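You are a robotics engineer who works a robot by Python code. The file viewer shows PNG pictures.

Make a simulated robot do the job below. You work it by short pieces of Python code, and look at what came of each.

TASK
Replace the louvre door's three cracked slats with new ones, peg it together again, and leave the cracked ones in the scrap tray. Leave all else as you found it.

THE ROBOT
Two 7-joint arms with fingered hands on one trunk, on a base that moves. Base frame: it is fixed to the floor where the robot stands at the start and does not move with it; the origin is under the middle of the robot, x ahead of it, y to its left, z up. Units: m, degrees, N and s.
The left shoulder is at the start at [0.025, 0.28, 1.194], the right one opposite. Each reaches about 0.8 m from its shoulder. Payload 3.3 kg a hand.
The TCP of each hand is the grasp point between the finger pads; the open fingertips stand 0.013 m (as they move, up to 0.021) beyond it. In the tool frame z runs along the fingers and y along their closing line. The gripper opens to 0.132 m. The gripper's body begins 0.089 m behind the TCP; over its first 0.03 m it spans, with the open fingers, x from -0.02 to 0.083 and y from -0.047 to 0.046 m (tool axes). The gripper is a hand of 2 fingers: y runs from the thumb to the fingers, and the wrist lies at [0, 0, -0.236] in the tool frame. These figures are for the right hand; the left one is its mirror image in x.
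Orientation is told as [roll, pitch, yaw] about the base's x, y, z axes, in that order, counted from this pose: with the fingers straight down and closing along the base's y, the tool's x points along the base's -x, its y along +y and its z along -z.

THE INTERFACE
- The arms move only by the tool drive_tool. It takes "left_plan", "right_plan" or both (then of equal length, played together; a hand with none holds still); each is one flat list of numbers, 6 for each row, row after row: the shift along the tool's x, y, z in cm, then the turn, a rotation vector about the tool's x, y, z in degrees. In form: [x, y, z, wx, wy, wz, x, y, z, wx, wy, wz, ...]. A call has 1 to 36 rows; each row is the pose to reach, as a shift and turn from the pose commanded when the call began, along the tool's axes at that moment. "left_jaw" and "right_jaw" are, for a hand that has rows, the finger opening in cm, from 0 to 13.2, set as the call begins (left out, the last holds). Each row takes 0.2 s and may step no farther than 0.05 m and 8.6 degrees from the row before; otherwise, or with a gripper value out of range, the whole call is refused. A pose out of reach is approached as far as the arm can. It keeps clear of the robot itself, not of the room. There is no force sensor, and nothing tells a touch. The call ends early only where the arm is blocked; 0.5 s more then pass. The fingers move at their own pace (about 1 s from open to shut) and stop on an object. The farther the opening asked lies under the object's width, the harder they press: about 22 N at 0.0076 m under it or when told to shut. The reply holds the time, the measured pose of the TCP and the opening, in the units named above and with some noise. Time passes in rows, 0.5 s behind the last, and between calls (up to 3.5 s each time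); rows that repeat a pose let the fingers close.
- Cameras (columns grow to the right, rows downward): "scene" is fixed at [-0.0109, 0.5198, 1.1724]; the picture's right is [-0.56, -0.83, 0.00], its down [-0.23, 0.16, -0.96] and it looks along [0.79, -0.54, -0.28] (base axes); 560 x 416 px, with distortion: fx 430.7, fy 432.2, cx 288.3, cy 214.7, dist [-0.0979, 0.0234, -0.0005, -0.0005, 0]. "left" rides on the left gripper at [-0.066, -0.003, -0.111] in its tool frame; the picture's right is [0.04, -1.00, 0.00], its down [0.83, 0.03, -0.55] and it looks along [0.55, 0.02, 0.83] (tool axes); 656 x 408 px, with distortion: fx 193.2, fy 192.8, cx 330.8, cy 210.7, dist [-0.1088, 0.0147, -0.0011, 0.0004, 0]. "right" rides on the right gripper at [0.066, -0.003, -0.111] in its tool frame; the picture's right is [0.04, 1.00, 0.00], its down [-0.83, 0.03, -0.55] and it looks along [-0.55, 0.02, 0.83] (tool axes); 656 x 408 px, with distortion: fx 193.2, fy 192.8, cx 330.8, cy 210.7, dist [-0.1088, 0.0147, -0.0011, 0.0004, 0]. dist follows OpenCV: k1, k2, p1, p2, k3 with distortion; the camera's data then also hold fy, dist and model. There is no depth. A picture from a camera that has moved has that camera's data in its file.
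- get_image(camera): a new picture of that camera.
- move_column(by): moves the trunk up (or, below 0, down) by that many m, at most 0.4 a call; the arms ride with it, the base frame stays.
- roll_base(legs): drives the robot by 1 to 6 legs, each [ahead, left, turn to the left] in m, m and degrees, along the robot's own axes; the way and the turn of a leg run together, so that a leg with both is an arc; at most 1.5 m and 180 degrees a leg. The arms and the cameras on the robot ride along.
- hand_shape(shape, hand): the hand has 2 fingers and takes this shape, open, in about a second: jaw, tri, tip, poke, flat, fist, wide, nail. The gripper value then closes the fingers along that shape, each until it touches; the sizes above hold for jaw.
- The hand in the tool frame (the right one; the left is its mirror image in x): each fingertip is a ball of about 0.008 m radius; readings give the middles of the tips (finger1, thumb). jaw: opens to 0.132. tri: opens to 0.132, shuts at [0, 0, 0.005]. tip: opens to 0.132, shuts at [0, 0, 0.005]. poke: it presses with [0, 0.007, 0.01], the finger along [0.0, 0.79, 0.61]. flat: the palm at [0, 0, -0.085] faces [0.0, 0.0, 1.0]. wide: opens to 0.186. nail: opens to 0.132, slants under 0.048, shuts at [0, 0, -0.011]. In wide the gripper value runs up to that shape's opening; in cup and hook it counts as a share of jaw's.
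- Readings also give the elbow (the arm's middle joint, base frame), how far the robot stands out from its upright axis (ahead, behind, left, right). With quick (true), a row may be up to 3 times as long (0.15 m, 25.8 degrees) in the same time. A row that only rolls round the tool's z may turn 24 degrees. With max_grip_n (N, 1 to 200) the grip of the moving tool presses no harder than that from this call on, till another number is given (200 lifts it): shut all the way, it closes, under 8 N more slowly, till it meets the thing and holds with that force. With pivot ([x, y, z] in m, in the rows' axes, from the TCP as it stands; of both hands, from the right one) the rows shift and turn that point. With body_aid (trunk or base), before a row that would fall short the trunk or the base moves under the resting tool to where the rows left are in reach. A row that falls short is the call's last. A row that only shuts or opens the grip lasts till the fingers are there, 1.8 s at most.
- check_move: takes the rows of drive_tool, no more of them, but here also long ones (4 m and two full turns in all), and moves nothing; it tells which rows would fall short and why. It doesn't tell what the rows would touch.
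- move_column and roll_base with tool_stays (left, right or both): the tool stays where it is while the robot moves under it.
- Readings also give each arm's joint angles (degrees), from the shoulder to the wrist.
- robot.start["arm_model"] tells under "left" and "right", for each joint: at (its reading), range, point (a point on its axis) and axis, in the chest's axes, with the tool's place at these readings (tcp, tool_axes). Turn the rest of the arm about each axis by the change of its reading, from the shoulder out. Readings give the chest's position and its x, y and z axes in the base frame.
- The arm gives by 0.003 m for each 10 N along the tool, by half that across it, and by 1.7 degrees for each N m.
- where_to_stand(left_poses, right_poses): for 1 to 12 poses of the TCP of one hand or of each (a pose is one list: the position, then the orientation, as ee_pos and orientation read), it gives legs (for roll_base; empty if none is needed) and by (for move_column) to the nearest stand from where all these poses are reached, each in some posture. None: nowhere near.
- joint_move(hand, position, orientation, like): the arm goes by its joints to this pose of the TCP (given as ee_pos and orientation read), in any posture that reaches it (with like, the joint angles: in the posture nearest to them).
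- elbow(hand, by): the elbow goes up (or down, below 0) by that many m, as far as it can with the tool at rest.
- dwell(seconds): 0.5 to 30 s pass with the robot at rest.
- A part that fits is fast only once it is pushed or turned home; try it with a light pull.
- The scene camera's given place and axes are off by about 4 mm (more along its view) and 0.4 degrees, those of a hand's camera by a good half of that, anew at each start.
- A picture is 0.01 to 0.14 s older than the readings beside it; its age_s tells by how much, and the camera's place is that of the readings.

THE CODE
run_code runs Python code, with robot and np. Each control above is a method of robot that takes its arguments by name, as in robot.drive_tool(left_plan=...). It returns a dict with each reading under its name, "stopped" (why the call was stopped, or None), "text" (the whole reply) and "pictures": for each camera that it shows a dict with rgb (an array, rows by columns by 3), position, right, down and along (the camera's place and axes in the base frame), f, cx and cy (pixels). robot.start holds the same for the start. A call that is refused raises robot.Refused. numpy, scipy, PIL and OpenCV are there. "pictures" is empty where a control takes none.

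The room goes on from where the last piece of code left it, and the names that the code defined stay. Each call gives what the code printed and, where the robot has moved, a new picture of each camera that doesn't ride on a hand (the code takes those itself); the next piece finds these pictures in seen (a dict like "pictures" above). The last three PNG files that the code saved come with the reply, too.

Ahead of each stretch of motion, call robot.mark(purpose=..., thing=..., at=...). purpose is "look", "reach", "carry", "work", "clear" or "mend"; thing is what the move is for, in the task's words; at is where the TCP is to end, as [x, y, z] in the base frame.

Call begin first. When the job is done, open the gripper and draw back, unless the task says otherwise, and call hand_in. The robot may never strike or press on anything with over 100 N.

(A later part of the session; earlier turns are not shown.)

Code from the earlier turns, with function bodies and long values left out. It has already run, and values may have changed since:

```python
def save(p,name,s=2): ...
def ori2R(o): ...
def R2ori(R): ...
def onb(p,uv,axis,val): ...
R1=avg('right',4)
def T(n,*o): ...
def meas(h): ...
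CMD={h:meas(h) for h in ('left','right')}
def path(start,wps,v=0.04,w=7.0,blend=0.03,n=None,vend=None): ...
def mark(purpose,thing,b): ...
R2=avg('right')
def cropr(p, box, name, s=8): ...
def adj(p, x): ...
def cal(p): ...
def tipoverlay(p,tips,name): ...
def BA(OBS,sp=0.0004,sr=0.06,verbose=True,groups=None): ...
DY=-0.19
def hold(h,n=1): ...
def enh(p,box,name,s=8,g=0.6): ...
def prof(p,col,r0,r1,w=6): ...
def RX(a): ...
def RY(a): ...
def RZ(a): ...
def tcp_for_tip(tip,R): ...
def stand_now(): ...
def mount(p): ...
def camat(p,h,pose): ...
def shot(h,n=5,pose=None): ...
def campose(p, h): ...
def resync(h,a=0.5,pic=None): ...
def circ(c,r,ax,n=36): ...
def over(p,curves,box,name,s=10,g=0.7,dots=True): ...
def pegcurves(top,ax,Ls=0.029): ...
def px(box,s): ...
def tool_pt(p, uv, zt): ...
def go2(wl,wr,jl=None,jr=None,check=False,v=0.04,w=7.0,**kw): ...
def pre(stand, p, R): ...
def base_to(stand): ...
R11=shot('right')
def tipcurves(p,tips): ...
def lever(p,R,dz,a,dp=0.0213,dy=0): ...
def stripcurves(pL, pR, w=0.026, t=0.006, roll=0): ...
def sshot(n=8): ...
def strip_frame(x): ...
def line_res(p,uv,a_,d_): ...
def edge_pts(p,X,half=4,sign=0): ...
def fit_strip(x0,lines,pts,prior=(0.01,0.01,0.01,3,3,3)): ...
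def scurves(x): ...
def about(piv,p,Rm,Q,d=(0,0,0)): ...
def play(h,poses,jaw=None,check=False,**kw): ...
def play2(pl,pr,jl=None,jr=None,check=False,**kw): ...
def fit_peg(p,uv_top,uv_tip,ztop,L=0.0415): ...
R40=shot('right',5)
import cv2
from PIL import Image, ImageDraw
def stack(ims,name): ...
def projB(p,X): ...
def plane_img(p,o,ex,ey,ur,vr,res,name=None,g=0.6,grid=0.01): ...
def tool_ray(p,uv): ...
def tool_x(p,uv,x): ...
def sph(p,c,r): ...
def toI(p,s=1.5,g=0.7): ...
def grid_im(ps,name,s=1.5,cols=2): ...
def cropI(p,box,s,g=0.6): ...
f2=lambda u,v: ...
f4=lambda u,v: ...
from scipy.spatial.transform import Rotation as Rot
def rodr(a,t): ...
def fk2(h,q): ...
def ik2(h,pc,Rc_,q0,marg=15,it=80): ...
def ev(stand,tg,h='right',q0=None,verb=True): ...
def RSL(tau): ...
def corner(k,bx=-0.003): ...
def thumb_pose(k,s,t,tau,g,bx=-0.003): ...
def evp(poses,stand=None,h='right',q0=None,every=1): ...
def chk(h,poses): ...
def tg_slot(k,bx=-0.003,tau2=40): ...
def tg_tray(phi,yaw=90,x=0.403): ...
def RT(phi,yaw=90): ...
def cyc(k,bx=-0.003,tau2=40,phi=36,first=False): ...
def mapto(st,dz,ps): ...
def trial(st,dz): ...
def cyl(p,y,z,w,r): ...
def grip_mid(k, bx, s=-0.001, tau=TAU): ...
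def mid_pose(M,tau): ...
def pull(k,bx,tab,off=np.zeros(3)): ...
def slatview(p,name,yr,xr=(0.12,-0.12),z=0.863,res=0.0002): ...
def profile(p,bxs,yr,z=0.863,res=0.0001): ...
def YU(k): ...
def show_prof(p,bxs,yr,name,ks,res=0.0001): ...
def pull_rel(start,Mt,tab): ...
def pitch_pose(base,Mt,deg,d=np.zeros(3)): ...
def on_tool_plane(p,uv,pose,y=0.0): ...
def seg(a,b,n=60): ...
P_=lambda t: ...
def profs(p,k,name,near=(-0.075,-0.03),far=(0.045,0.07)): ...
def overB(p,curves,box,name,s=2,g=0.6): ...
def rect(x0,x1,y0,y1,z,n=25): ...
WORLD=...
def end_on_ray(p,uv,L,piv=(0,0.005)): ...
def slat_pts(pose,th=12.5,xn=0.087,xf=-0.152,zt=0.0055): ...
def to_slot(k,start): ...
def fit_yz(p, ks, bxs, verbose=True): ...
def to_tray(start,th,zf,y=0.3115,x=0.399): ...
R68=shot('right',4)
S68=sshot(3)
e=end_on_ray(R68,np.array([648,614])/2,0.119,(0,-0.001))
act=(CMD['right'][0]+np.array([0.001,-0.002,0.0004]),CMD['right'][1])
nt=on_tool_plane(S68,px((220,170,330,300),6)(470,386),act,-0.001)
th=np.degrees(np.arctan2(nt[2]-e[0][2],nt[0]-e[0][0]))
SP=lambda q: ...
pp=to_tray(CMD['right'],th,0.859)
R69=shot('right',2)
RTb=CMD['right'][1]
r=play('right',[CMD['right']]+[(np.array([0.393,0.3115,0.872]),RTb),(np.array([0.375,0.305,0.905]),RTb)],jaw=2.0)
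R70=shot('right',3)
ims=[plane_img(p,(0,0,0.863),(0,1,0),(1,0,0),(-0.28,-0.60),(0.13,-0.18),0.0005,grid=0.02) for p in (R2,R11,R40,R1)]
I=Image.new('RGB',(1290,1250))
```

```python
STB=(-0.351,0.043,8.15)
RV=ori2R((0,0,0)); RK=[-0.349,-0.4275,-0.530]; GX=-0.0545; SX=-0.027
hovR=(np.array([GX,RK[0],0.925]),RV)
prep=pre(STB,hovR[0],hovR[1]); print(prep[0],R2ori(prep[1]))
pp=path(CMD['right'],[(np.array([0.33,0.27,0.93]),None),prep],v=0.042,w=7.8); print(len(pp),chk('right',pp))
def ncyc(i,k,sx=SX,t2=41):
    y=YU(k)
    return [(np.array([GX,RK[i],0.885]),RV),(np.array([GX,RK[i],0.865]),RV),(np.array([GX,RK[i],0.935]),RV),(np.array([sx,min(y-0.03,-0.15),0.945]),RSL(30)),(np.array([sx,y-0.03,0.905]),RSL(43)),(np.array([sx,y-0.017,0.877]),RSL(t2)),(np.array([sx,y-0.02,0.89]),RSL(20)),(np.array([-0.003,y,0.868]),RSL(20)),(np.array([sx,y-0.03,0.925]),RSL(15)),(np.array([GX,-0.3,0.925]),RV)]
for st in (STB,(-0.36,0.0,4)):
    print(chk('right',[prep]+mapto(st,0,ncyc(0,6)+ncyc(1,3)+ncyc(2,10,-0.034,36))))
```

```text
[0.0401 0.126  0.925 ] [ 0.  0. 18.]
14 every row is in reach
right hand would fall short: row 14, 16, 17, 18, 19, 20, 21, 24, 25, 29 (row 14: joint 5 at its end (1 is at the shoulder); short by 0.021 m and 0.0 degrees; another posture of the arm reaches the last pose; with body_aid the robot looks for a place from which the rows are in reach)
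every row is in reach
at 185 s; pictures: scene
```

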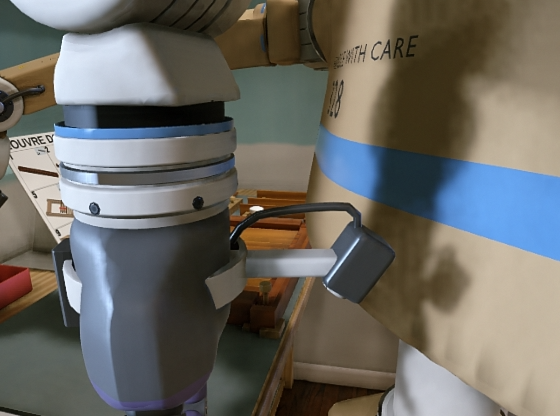

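```python
RLn=ori2R((0,0,180))
tR=[('restF',(0.239,-0.315,0.849),RY(-5)@ori2R((0,0,90))),('restFu',(0.22,-0.3,0.92),RY(-5)@ori2R((0,0,90))),('farSu',(0.122,0.002,0.915),RY(-5)@ori2R((0,0,90))),('farS',(0.122,0.002,0.875),RY(-5)@ori2R((0,0,90))),
    ('nearSu',(-0.1275,0.002,0.915),(0,0,90)),('nearS',(-0.1275,0.002,0.875),(0,0,90)),('h3',(0.125,-0.395,0.86),(0,0,0)),('FRu',(0.1215,-0.198,0.915),(0,0,0)),('NRu',(-0.1275,-0.198,0.915),(0,0,0)),('NR',(-0.1275,-0.198,0.866),(0,0,0))]
tL=[('FL',(0.122,0.2024,0.866),RLn),('FLu',(0.122,0.2024,0.925),RLn),('NLu',(-0.1275,0.2024,0.925),RLn),('NL',(-0.1275,0.2024,0.866),RLn)]
for st in [(-0.36,0.0,4),(-0.35,0.0,4),(-0.35,0.01,0),(-0.345,-0.01,6)]:
    for dz in (0.02,0.054):
        o=ev(st+(dz,),tR,q0=[90,35,-120,55,-65,20,-60],verb=False)+ev(st+(dz,),tL,h='left',q0=[95,15,-100,70,-65,10,100],verb=False)
        print(st,dz,{n:(int(m) if e<0.0008 else int(-e*1000)) for n,e,m,q in o})
```

```text
(-0.36, 0.0, 4) 0.02 {'restF': -32, 'restFu': 14, 'farSu': 4, 'farS': 3, 'nearSu': 11, 'nearS': 9, 'h3': 16, 'FRu': 14, 'NRu': -41, 'NR': -1, 'FL': 18, 'FLu': 14, 'NLu': 3, 'NL': 7}
(-0.36, 0.0, 4) 0.054 {'restF': -27, 'restFu': 14, 'farSu': 3, 'farS': 0, 'nearSu': 10, 'nearS': 9, 'h3': 20, 'FRu': 14, 'NRu': -15, 'NR': 4, 'FL': 21, 'FLu': 16, 'NLu': 5, 'NL': 12}
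(-0.35, 0.0, 4) 0.02 {'restF': -13, 'restFu': 14, 'farSu': 6, 'farS': 5, 'nearSu': 10, 'nearS': 9, 'h3': 16, 'FRu': 14, 'NRu': -61, 'NR': -18, 'FL': 18, 'FLu': 14, 'NLu': 0, 'NL': 5}
(-0.35, 0.0, 4) 0.054 {'restF': -14, 'restFu': 14, 'farSu': 5, 'farS': 4, 'nearSu': 9, 'nearS': 8, 'h3': 20, 'FRu': 14, 'NRu': -33, 'NR': 2, 'FL': 21, 'FLu': 16, 'NLu': 3, 'NL': 10}
(-0.35, 0.01, 0) 0.02 {'restF': -50, 'restFu': -4, 'farSu': 0, 'farS': -6, 'nearSu': 9, 'nearS': 8, 'h3': 16, 'FRu': 14, 'NRu': -28, 'NR': 1, 'FL': 17, 'FLu': 14, 'NLu': -23, 'NL': 2}
(-0.35, 0.01, 0) 0.054 {'restF': -73, 'restFu': -10, 'farSu': -3, 'farS': -21, 'nearSu': 8, 'nearS': 7, 'h3': 19, 'FRu': 14, 'NRu': -3, 'NR': 5, 'FL': 20, 'FLu': 14, 'NLu': -1, 'NL': 6}
(-0.345, -0.01, 6) 0.02 {'restF': 19, 'restFu': 14, 'farSu': 8, 'farS': 8, 'nearSu': 9, 'nearS': 8, 'h3': 16, 'FRu': 14, 'NRu': -81, 'NR': -36, 'FL': 18, 'FLu': 14, 'NLu': 1, 'NL': 5}
(-0.345, -0.01, 6) 0.054 {'restF': 14, 'restFu': 14, 'farSu': 8, 'farS': 6, 'nearSu': 8, 'nearS': 7, 'h3': 20, 'FRu': 14, 'NRu': -52, 'NR': 0, 'FL': 21, 'FLu': 16, 'NLu': 3, 'NL': 10}
at 185 s; pictures: none, as the robot has not moved
```

```python
for st in ((-0.345,-0.01,6),(-0.35,-0.01,7.5),(-0.35,0.01,8),(-0.355,-0.02,8)):
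    prep=pre(st,hovR[0],hovR[1])
    o=ev(st+(0.054,),tR,q0=[90,35,-120,55,-65,20,-60],verb=False)+ev(st+(0.054,),tL,h='left',q0=[95,15,-100,70,-65,10,100],verb=False)
    print(st,{n:(int(m) if e<0.0008 else int(-e*1000)) for n,e,m,q in o})
    print('   ',chk('right',[prep]+mapto(st,0,ncyc(0,6)+ncyc(1,3)+ncyc(2,10,-0.034,36)))[:200])
```

```text
(-0.345, -0.01, 6) {'restF': 14, 'restFu': 14, 'farSu': 8, 'farS': 6, 'nearSu': 8, 'nearS': 7, 'h3': 20, 'FRu': 14, 'NRu': -52, 'NR': 0, 'FL': 21, 'FLu': 16, 'NLu': 3, 'NL': 10}
    right hand would fall short: row 24, 27, 28, 29, 30 (row 24: joint 5 at its end (1 is at the shoulder); short by 0.019 m and 0.0 degrees; another posture of the arm reaches the last pose; with body_ai
(-0.35, -0.01, 7.5) {'restF': 16, 'restFu': 14, 'farSu': 10, 'farS': 9, 'nearSu': 9, 'nearS': 9, 'h3': 20, 'FRu': 14, 'NRu': -57, 'NR': 0, 'FL': 19, 'FLu': 17, 'NLu': 6, 'NL': 13}
    every row is in reach
(-0.35, 0.01, 8) {'restF': 17, 'restFu': 14, 'farSu': 14, 'farS': 15, 'nearSu': 13, 'nearS': 12, 'h3': 21, 'FRu': 14, 'NRu': -80, 'NR': -18, 'FL': 15, 'FLu': 17, 'NLu': 8, 'NL': 15}
    right hand would fall short: row 14 (row 14: joint 3, 5 at its end (1 is at the shoulder); short by 0.012 m and 0.0 degrees; another posture of the arm reaches the last pose; with body_aid the robot l
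(-0.355, -0.02, 8) {'restF': 14, 'restFu': 14, 'farSu': 7, 'farS': 6, 'nearSu': 9, 'nearS': 8, 'h3': 20, 'FRu': 14, 'NRu': -43, 'NR': 1, 'FL': 17, 'FLu': 17, 'NLu': 7, 'NL': 14}
    every row is in reach
at 185 s; pictures: scene
```

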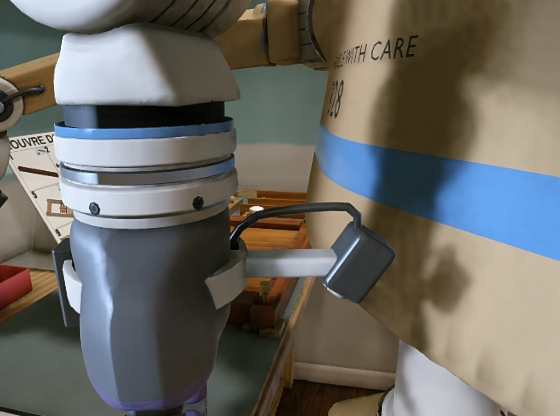

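```python
STE=(-0.351,-0.012,7.7)
prep=pre(STE,hovR[0],hovR[1]); prel=pre(STE,np.array([-0.11,0.26,0.97]),RLn)
pr=path(CMD['right'],[(np.array([0.33,0.27,0.93]),None),prep],v=0.042,w=7.8)
pl=path(CMD['left'],[prel],n=len(pr))
c=play2(pl,pr,check=True)
if 'every row' in c['text']:
    mark('reach','first new slat in the rack',(GX,RK[0],0.866))
    r=play2(pl,pr)
    base_to(STE)
    R71=shot('right',5); save(R71,'r.png',2)
    cp=campose(R71['raw'],'right'); print(cp[0]-CMD['right'][0],np.degrees(Rot.from_matrix(cp[1]@CMD['right'][1].T).as_rotvec()))
```

```text
check: every row is in reach
left fingertips at the last pose, as now bent (base frame): [[0.069, 0.527, 0.979], [0.026, 0.549, 0.98]]
right fingertips at the last pose, as now bent (base frame): [[0.599, 0.316, 0.919], [0.632, 0.299, 0.919]]
t=189.1 left tcp [-0.2197  0.7417  0.9689] ori [   0.3   -0.1 -161.8] err mm [ 0.8  0.2 -1.1] deg [-0.3  0.  -0.2] grip 0.0318 q [115.8, 36.7, -113.3, 138.2, -69.9, 7.3, 91.1] chest z 1.2452  
t=189.1 right tcp [0.0246 0.1807 0.9244] ori [ 0.   0.2 18.7] err mm [-0.3 -0.6 -0.6] deg [-0.1  0.2  0.3] grip 0.0202 q [111.0, 67.8, -119.8, 138.1, -77.1, -3.1, 75.3] chest z 1.2452  
t=192.3 left tcp [-0.1088  0.2564  0.9688] ori [  0.2   0.  179.7] err mm [-5.4  4.5 -1.2] deg [-0.2  0.   0.2] grip 0.0318 q [115.8, 36.7, -113.3, 138.2, -69.9, 7.3, 91.1] chest z 1.245  
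t=192.3 right tcp [-0.0542 -0.3525  0.9238] ori [-0.   0.2  0.4] err mm [-1.5  5.  -1.2] deg [0.  0.2 0.8] grip 0.0202 q [111.0, 67.8, -119.8, 138.2, -77.1, -3.2, 75.3] chest z 1.245  
stand [-0.3465 -0.0182  7.25    0.0525] None
[-0.0009  0.0052 -0.0018] [0.0212 0.1091 0.7783]
at 192 s; pictures: scene, r.png
```

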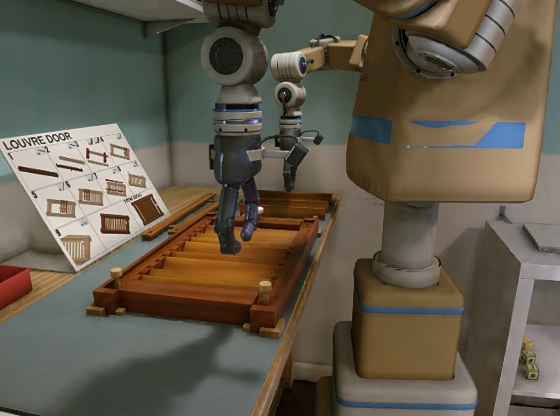

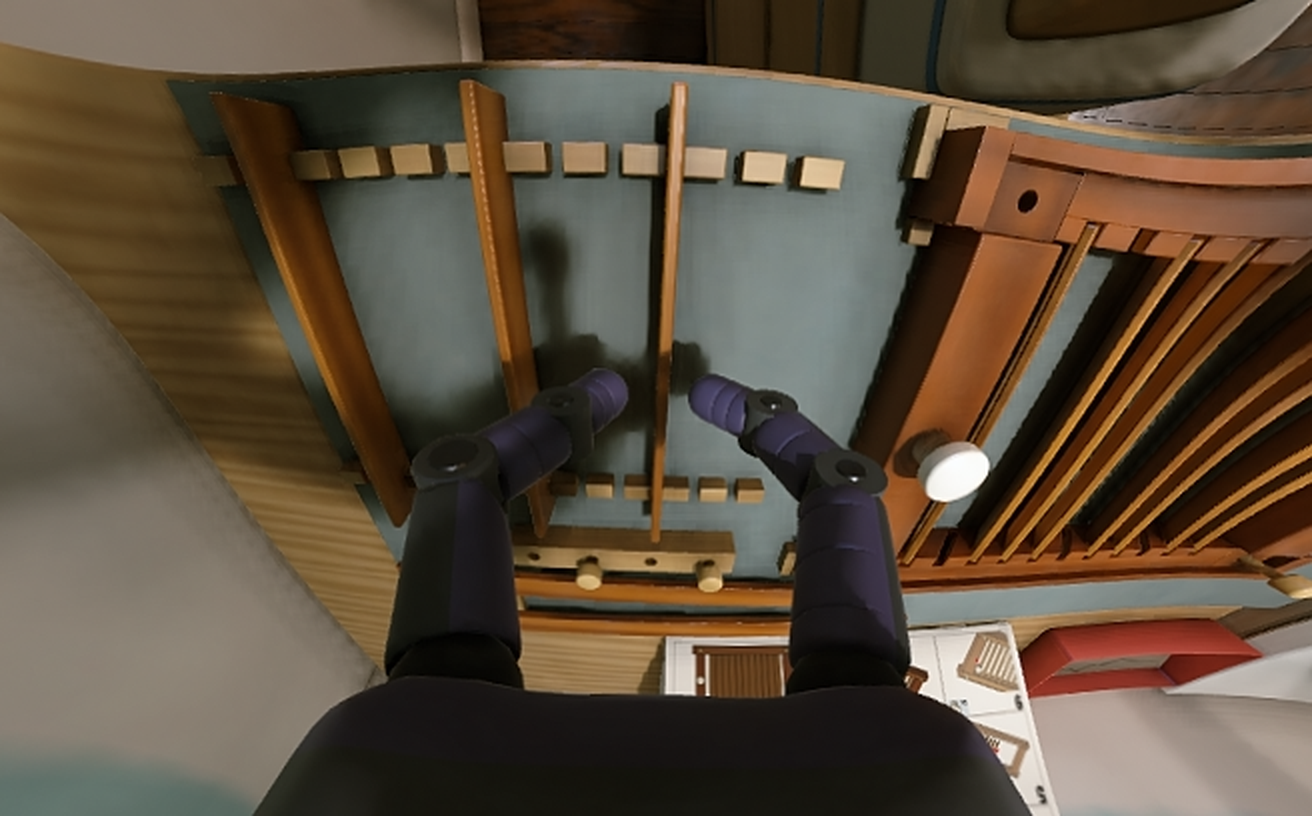

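```python
L71=shot('left',4); S71=sshot(6)
def avgpose(a,b):
    return (a[0]+b[0])/2, Rot.from_matrix(np.array([a[1],b[1]])).mean().as_matrix()
CMD['right']=avgpose(meas('right'),campose(R71['raw'],'right')); CMD['left']=avgpose(meas('left'),campose(L71['raw'],'left'))
print(CMD['right'][0],R2ori(CMD['right'][1]),CMD['left'][0],R2ori(CMD['left'][1]))
def recam(p,h,pose=None):
    q=camat(p['raw'],h,CMD[h] if pose is None else pose); q['tcp']=CMD[h] if pose is None else pose; q['raw']=p['raw']; return q
R71=recam(R71,'right')
plane_img(R71,(0,0,0.865),(0,1,0),(1,0,0),(-0.10,-0.57),(0.13,-0.18),0.00025,'a.png',grid=0.01)
cropI(S71,(230,180,350,240),12).save('s.png')
```

```text
[-0.0539 -0.3525  0.9235] [0.0105 0.1546 0.3392] [-0.1094  0.2566  0.9691] [  0.1795  -0.0337 179.8354]
at 192 s; pictures: a.png, s.png
```

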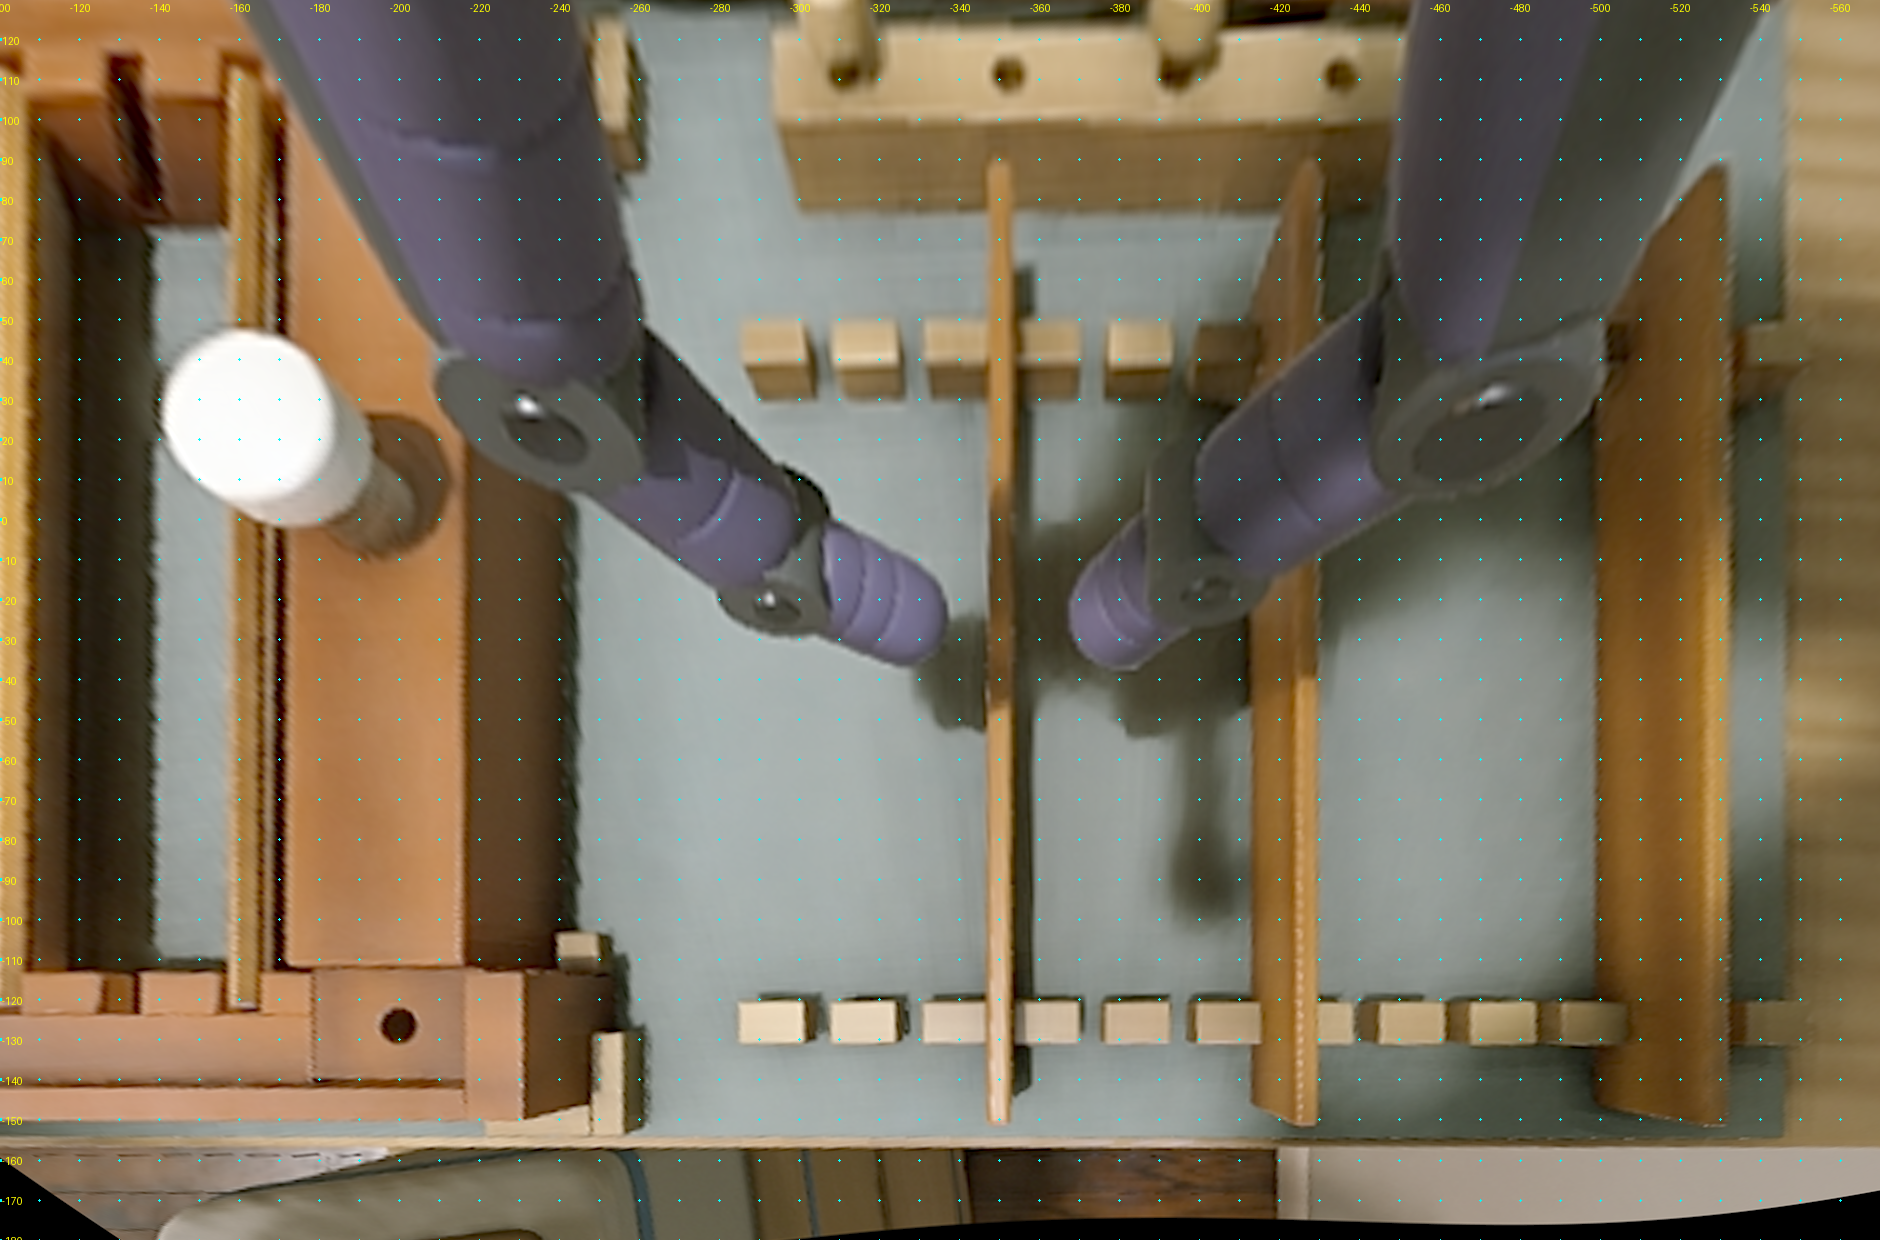

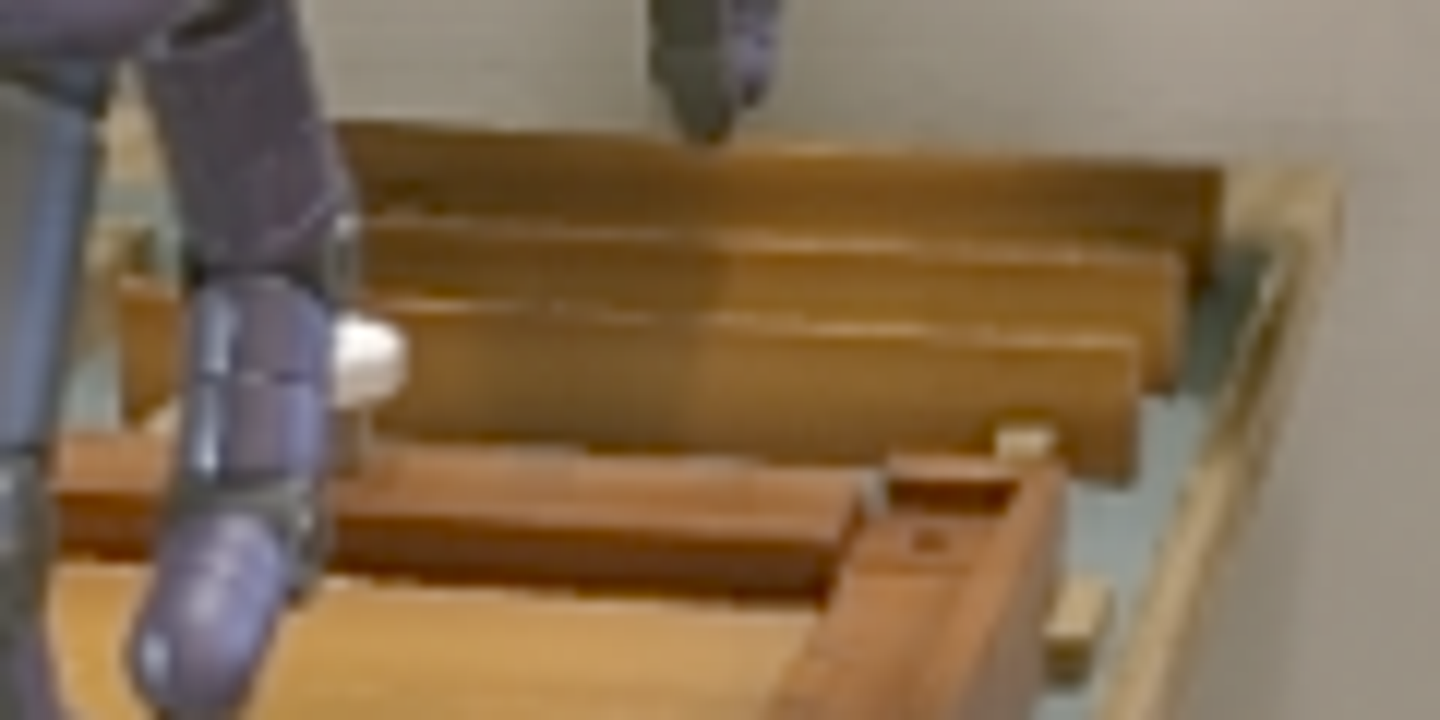

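```python
fs=px((230,180,350,240),12)
def b2uv(p,bx,by,z=0.865): return projB(p,(bx,by,z))[0]
T('slat1 near top',(S71,fs(1136,340)),(R71,b2uv(R71,-0.151,-0.3475)))
T('slat2 near top',(S71,fs(1180,254)),(R71,b2uv(R71,-0.1512,-0.424)))
T('slat3 near top',(S71,fs(1222,168)),(R71,b2uv(R71,-0.1512,-0.526)))
T('slat1 far top',(S71,fs(118,280)),(R71,b2uv(R71,0.0895,-0.3475)))
T('slat1 near bottom',(S71,fs(1134,484)),(R2,projB(R2,(-0.159,-0.3275,0.863))[0]))
T('door NR corner',(S71,fs(1066,465)),(R71,b2uv(R71,-0.150,-0.231)))
T('NR hole',(S71,fs(930,540)),(R71,b2uv(R71,-0.1265,-0.2)))
```

```text
slat1 near top [-0.1511 -0.3476  0.8658] [[-0.1, 0.0], [-0.0, -0.5]]
slat2 near top [-0.1519 -0.4236  0.8665] [[-0.3, 0.1], [-0.5, -1.6]]
slat3 near top [-0.152  -0.5279  0.8634] [[-0.1, 0.1], [-0.7, -0.8]]
slat1 far top [ 0.0874 -0.3476  0.8668] [[0.0, 0.0], [-0.0, 0.0]]
slat1 near bottom [-0.152  -0.3498  0.8314] [[0.1, 0.0], [0.1, 0.4]]
door NR corner [-0.1498 -0.2344  0.8696] [[-0.2, 0.0], [0.2, -0.9]]
NR hole [-0.1273 -0.1986  0.8633] [[-0.3, -0.0], [0.2, -0.9]]
at 192 s; pictures: none, as the robot has not moved
```

```python
RK=[-0.350,-0.4267,-0.529]; GX=-0.056
mark('reach','first new slat in the rack',(GX,RK[0],0.8655))
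r=play('right',path(CMD['right'],[(np.array([GX,RK[0],0.885]),RV),(np.array([GX,RK[0],0.8657]),RV)],n=4))
R72=shot('right',3); S72=sshot(5)
cp=campose(R72['raw'],'right'); print(cp[0]-CMD['right'][0])
save(R72,'r.png',2); cropI(S72,(260,170,340,230),14).save('s.png')
```

```text
t=193.4 right tcp [-0.0551 -0.3487  0.8655] ori [ 0.1  0.  -0.2] err mm [ 0.9  1.3 -0.2] deg [ 0.1 -0.  -0.1] grip 0.0202 q [98.7, 65.2, -122.6, 132.3, -68.5, -14.5, 71.2] chest z 1.2459  
[0.001  0.0016 0.    ]
at 193 s; pictures: scene, r.png, s.png
```

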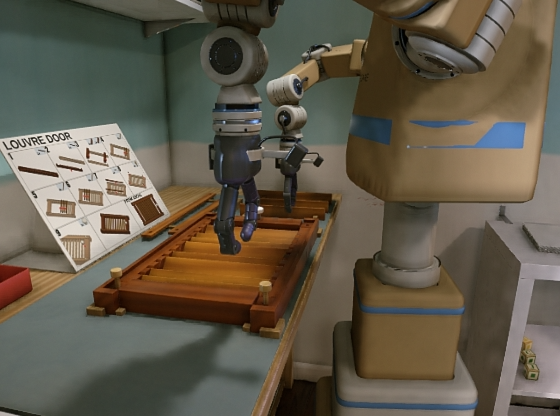

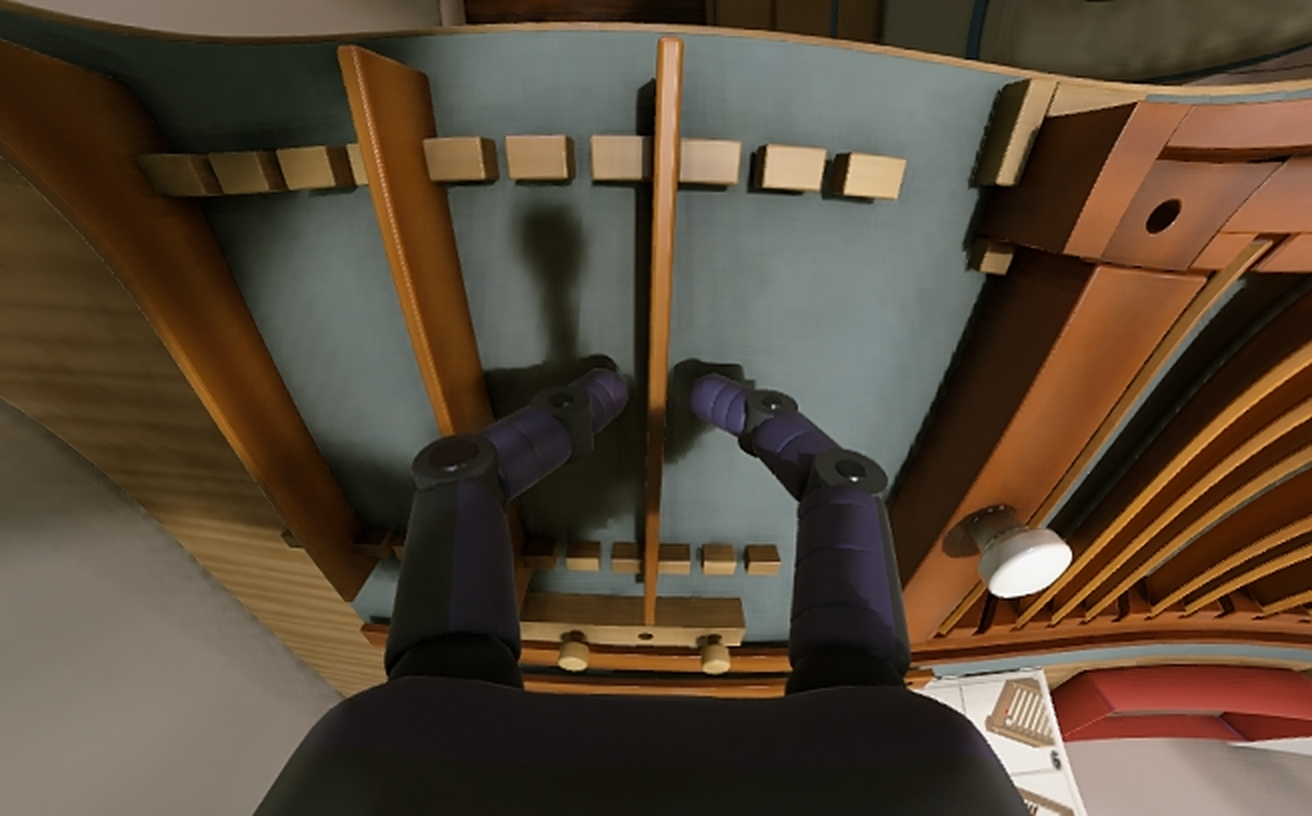

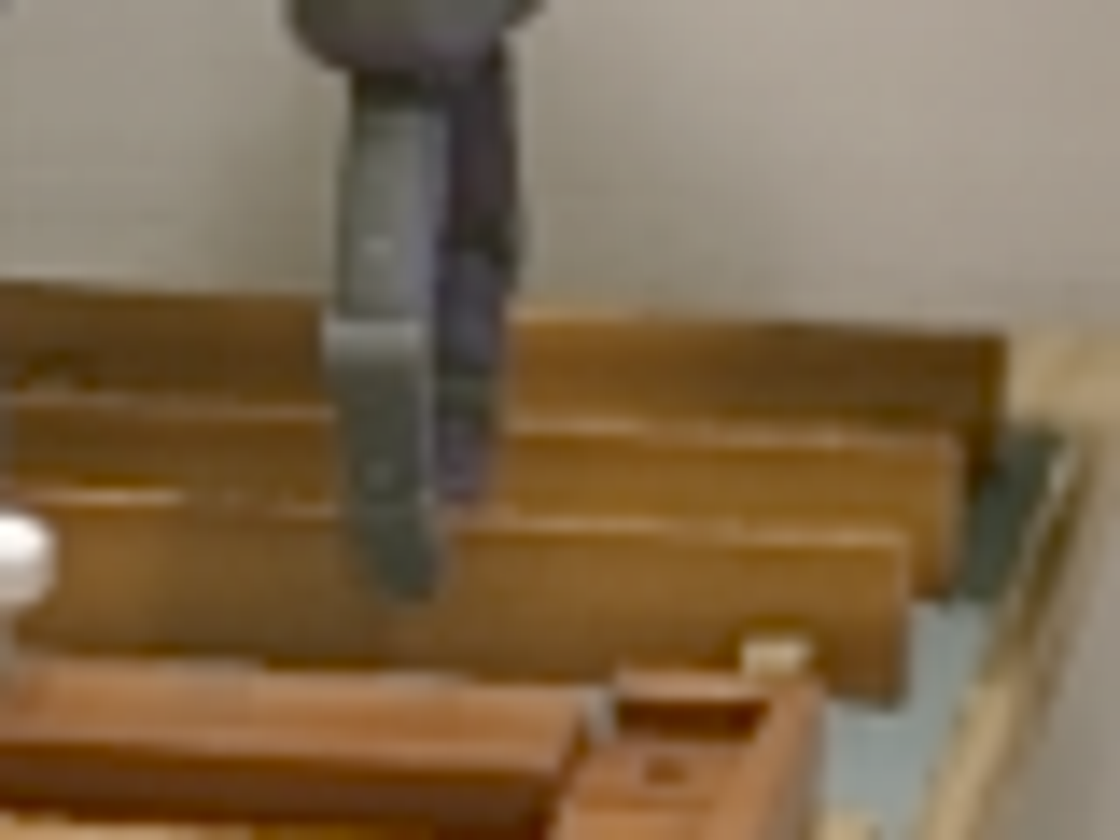

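```python
def endpt(p,uv0,direction,half=6,w=1.2):
    # sub-pixel place of a slat end along the picture's vertical, from the colour change
    rgb=np.asarray(p['rgb']).astype(np.float32); vs=np.arange(uv0[1]-half,uv0[1]+half,0.1)
    pr_=np.mean([cv2.remap(rgb,np.full((1,len(vs)),uv0[0]+du,np.float32),vs[None].astype(np.float32),cv2.INTER_CUBIC)[0] for du in np.linspace(-w,w,5)],0)
    g=np.linalg.norm(np.gradient(pr_,axis=0),axis=1); g=np.convolve(g,np.ones(7)/7,'same'); i=np.argmax(g)
    return np.array([uv0[0],vs[i]])
a1=endpt(R71,(340,42),1); a2=endpt(R72,(335,19),1); b1=endpt(R71,(327.5,271),1,4,0.6); b2=endpt(R72,(325,313),1,4,0.6); print(a1,a2,b1,b2)
R72c=recam(R72,'right',(CMD['right'][0]+np.array([0.001,0.0014,0]),CMD['right'][1]))
T('near',(R71,a1),(R72c,a2)); T('far',(R71,b1),(R72c,b2))
for z in (0.864,0.866): print(z,onb(R72c,a2,2,z),onb(R72c,b2,2,z))
stack([cropI(R72,(315,5,355,35),14),cropI(R72,(305,295,345,325),14)],'a.png')
```

```text
[340.   42.5] [335.   15.5] [327.5 270.9] [325.  316.5]
near [-0.1478 -0.3495  0.8773] [[0.1, -0.0], [-0.2, 0.0]]
far [ 0.0724 -0.349   0.8794] [[0.6, 0.0], [-0.7, -0.1]]
0.864 [-0.1514 -0.3494  0.864 ] [ 0.1031 -0.348   0.864 ]
0.866 [-0.1509 -0.3494  0.866 ] [ 0.0992 -0.348   0.866 ]
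at 193 s; pictures: a.png
```

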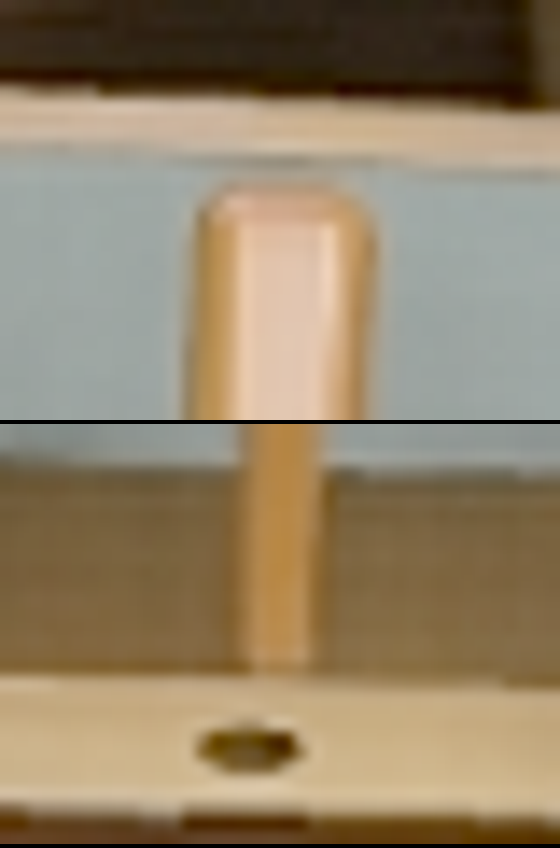

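```python
a2=np.array([335,17.6]); b2=np.array([324.6,312.2])
T('near',(R71,np.array([340,41.5])),(R72c,a2)); T('far',(R71,b1),(R72c,b2))
for z in (0.864,0.866,0.868): print(z,onb(R72c,a2,2,z),onb(R72c,b2,2,z))
```

```text
near [-0.1511 -0.3492  0.8624] [[-0.1, 0.0], [0.2, -0.1]]
far [ 0.0886 -0.349   0.8663] [[0.2, 0.0], [-0.3, -0.0]]
0.864 [-0.1506 -0.3493  0.864 ] [ 0.093  -0.3487  0.864 ]
0.866 [-0.1501 -0.3493  0.866 ] [ 0.0892 -0.3487  0.866 ]
0.868 [-0.1495 -0.3493  0.868 ] [ 0.0855 -0.3487  0.868 ]
at 193 s; pictures: none, as the robot has not moved
```

```python
def slot_pose(k,dy,z,tau,bx,Lb_t):
    R=RSL(tau); b=np.array([bx,YU(k)+dy+np.radians(DY)*(bx+0.003),z]); return b-R@Lb_t,R
LbT=np.array([0,-0.0035,0.0325]); SX=-0.0272
def to_hover(k,start,tau=42,bx=SX):
    hv=slot_pose(k,-0.0085,0.8755,tau,bx,LbT); p0=start[0]
    wps=[(np.array([p0[0],p0[1],0.91]),start[1]),(np.array([p0[0]+0.005,p0[1]+0.03,0.942]),None),(np.array([bx,min(hv[0][1]-0.02,-0.16),0.942]),RSL(tau-12)),(hv[0]+np.array([0,-0.012,0.022]),hv[1]),hv]
    return path(start,wps,v=0.042,w=7.8)
pp=to_hover(6,CMD['right']); print(len(pp),chk('right',pp))
for p,R in pp: print(np.round(p,3),np.round(R2ori(R),0),np.round(p+R@LbT,3))
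```

```text
11 every row is in reach
[-0.056 -0.35   0.887] [0. 0. 0.] [-0.056 -0.354  0.854]
[-0.054 -0.34   0.92 ] [0. 0. 0.] [-0.054 -0.343  0.888]
[-0.049 -0.309  0.94 ] [ 2. -0. -0.] [-0.049 -0.311  0.907]
[-0.043 -0.267  0.942] [10. -0. -0.] [-0.043 -0.264  0.909]
[-0.037 -0.225  0.942] [18. -0. -0.] [-0.037 -0.219  0.91 ]
[-0.031 -0.184  0.942] [26. -0. -0.] [-0.031 -0.173  0.911]
[-0.027 -0.142  0.939] [32.  0. -0.] [-0.027 -0.128  0.91 ]
[-0.027 -0.101  0.933] [36.  0. -0.] [-0.027 -0.085  0.905]
[-0.027 -0.057  0.925] [40.  0. -0.] [-0.027 -0.038  0.898]
[-0.027 -0.037  0.913] [42.  0. -0.] [-0.027 -0.018  0.887]
[-0.027 -0.031  0.902] [42.  0. -0.] [-0.027 -0.012  0.876]
at 193 s; pictures: scene
```

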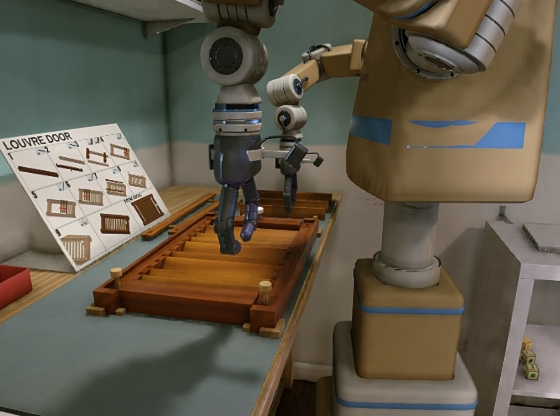

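```python
r=play('right',[CMD['right']]*3,jaw=0,max_grip_n=15)
ft=np.array(r['right_fingertips']); print(ft)
R73=shot('right',3)
if 0.0155<ft[0,1]-ft[1,1]<0.022:
    mark('carry','first new slat to the empty slot 6',(SX,-0.018,0.877))
    r=play('right',pp); print(r['right_fingertips'])
R74=shot('right',6); S74=sshot(5)
cp=campose(R74['raw'],'right'); print(cp[0]-CMD['right'][0],np.degrees(Rot.from_matrix(cp[1]@CMD['right'][1].T).as_rotvec()))
save(R74,'r.png',2); cropI(S74,(150,200,330,300),9).save('s.png')
stack([cropI(R73,(270,5,400,65),10),cropI(R74,(270,5,400,65),10)],'a.png')
```

```text
t=195.0 right tcp [-0.0551 -0.3493  0.8652] ori [ 0.1 -0.1 -0.2] err mm [ 0.9  0.7 -0.5] deg [ 0.1 -0.1 -0.1] grip 0.0031 q [98.7, 65.5, -122.6, 132.3, -68.3, -14.6, 70.8] chest z 1.2459  
[[-0.0001  0.0104  0.0055]
 [-0.0001 -0.0067  0.004 ]]
t=198.3 right tcp [-0.0264 -0.0314  0.9031] ori [41.8  0.2  0.2] err mm [ 0.8 -0.3  1.1] deg [-0.2  0.2  0.3] grip 0.0029 q [80.6, 40.1, -108.3, 120.7, -29.2, -12.0, 74.2] chest z 1.246  
[[-0.0001, 0.0104, 0.0055], [-0.0001, -0.0067, 0.004]]
[ 0.0017 -0.0008  0.001 ] [-0.1273  0.0659  0.192 ]
at 198 s; pictures: scene, r.png, s.png, a.png
```

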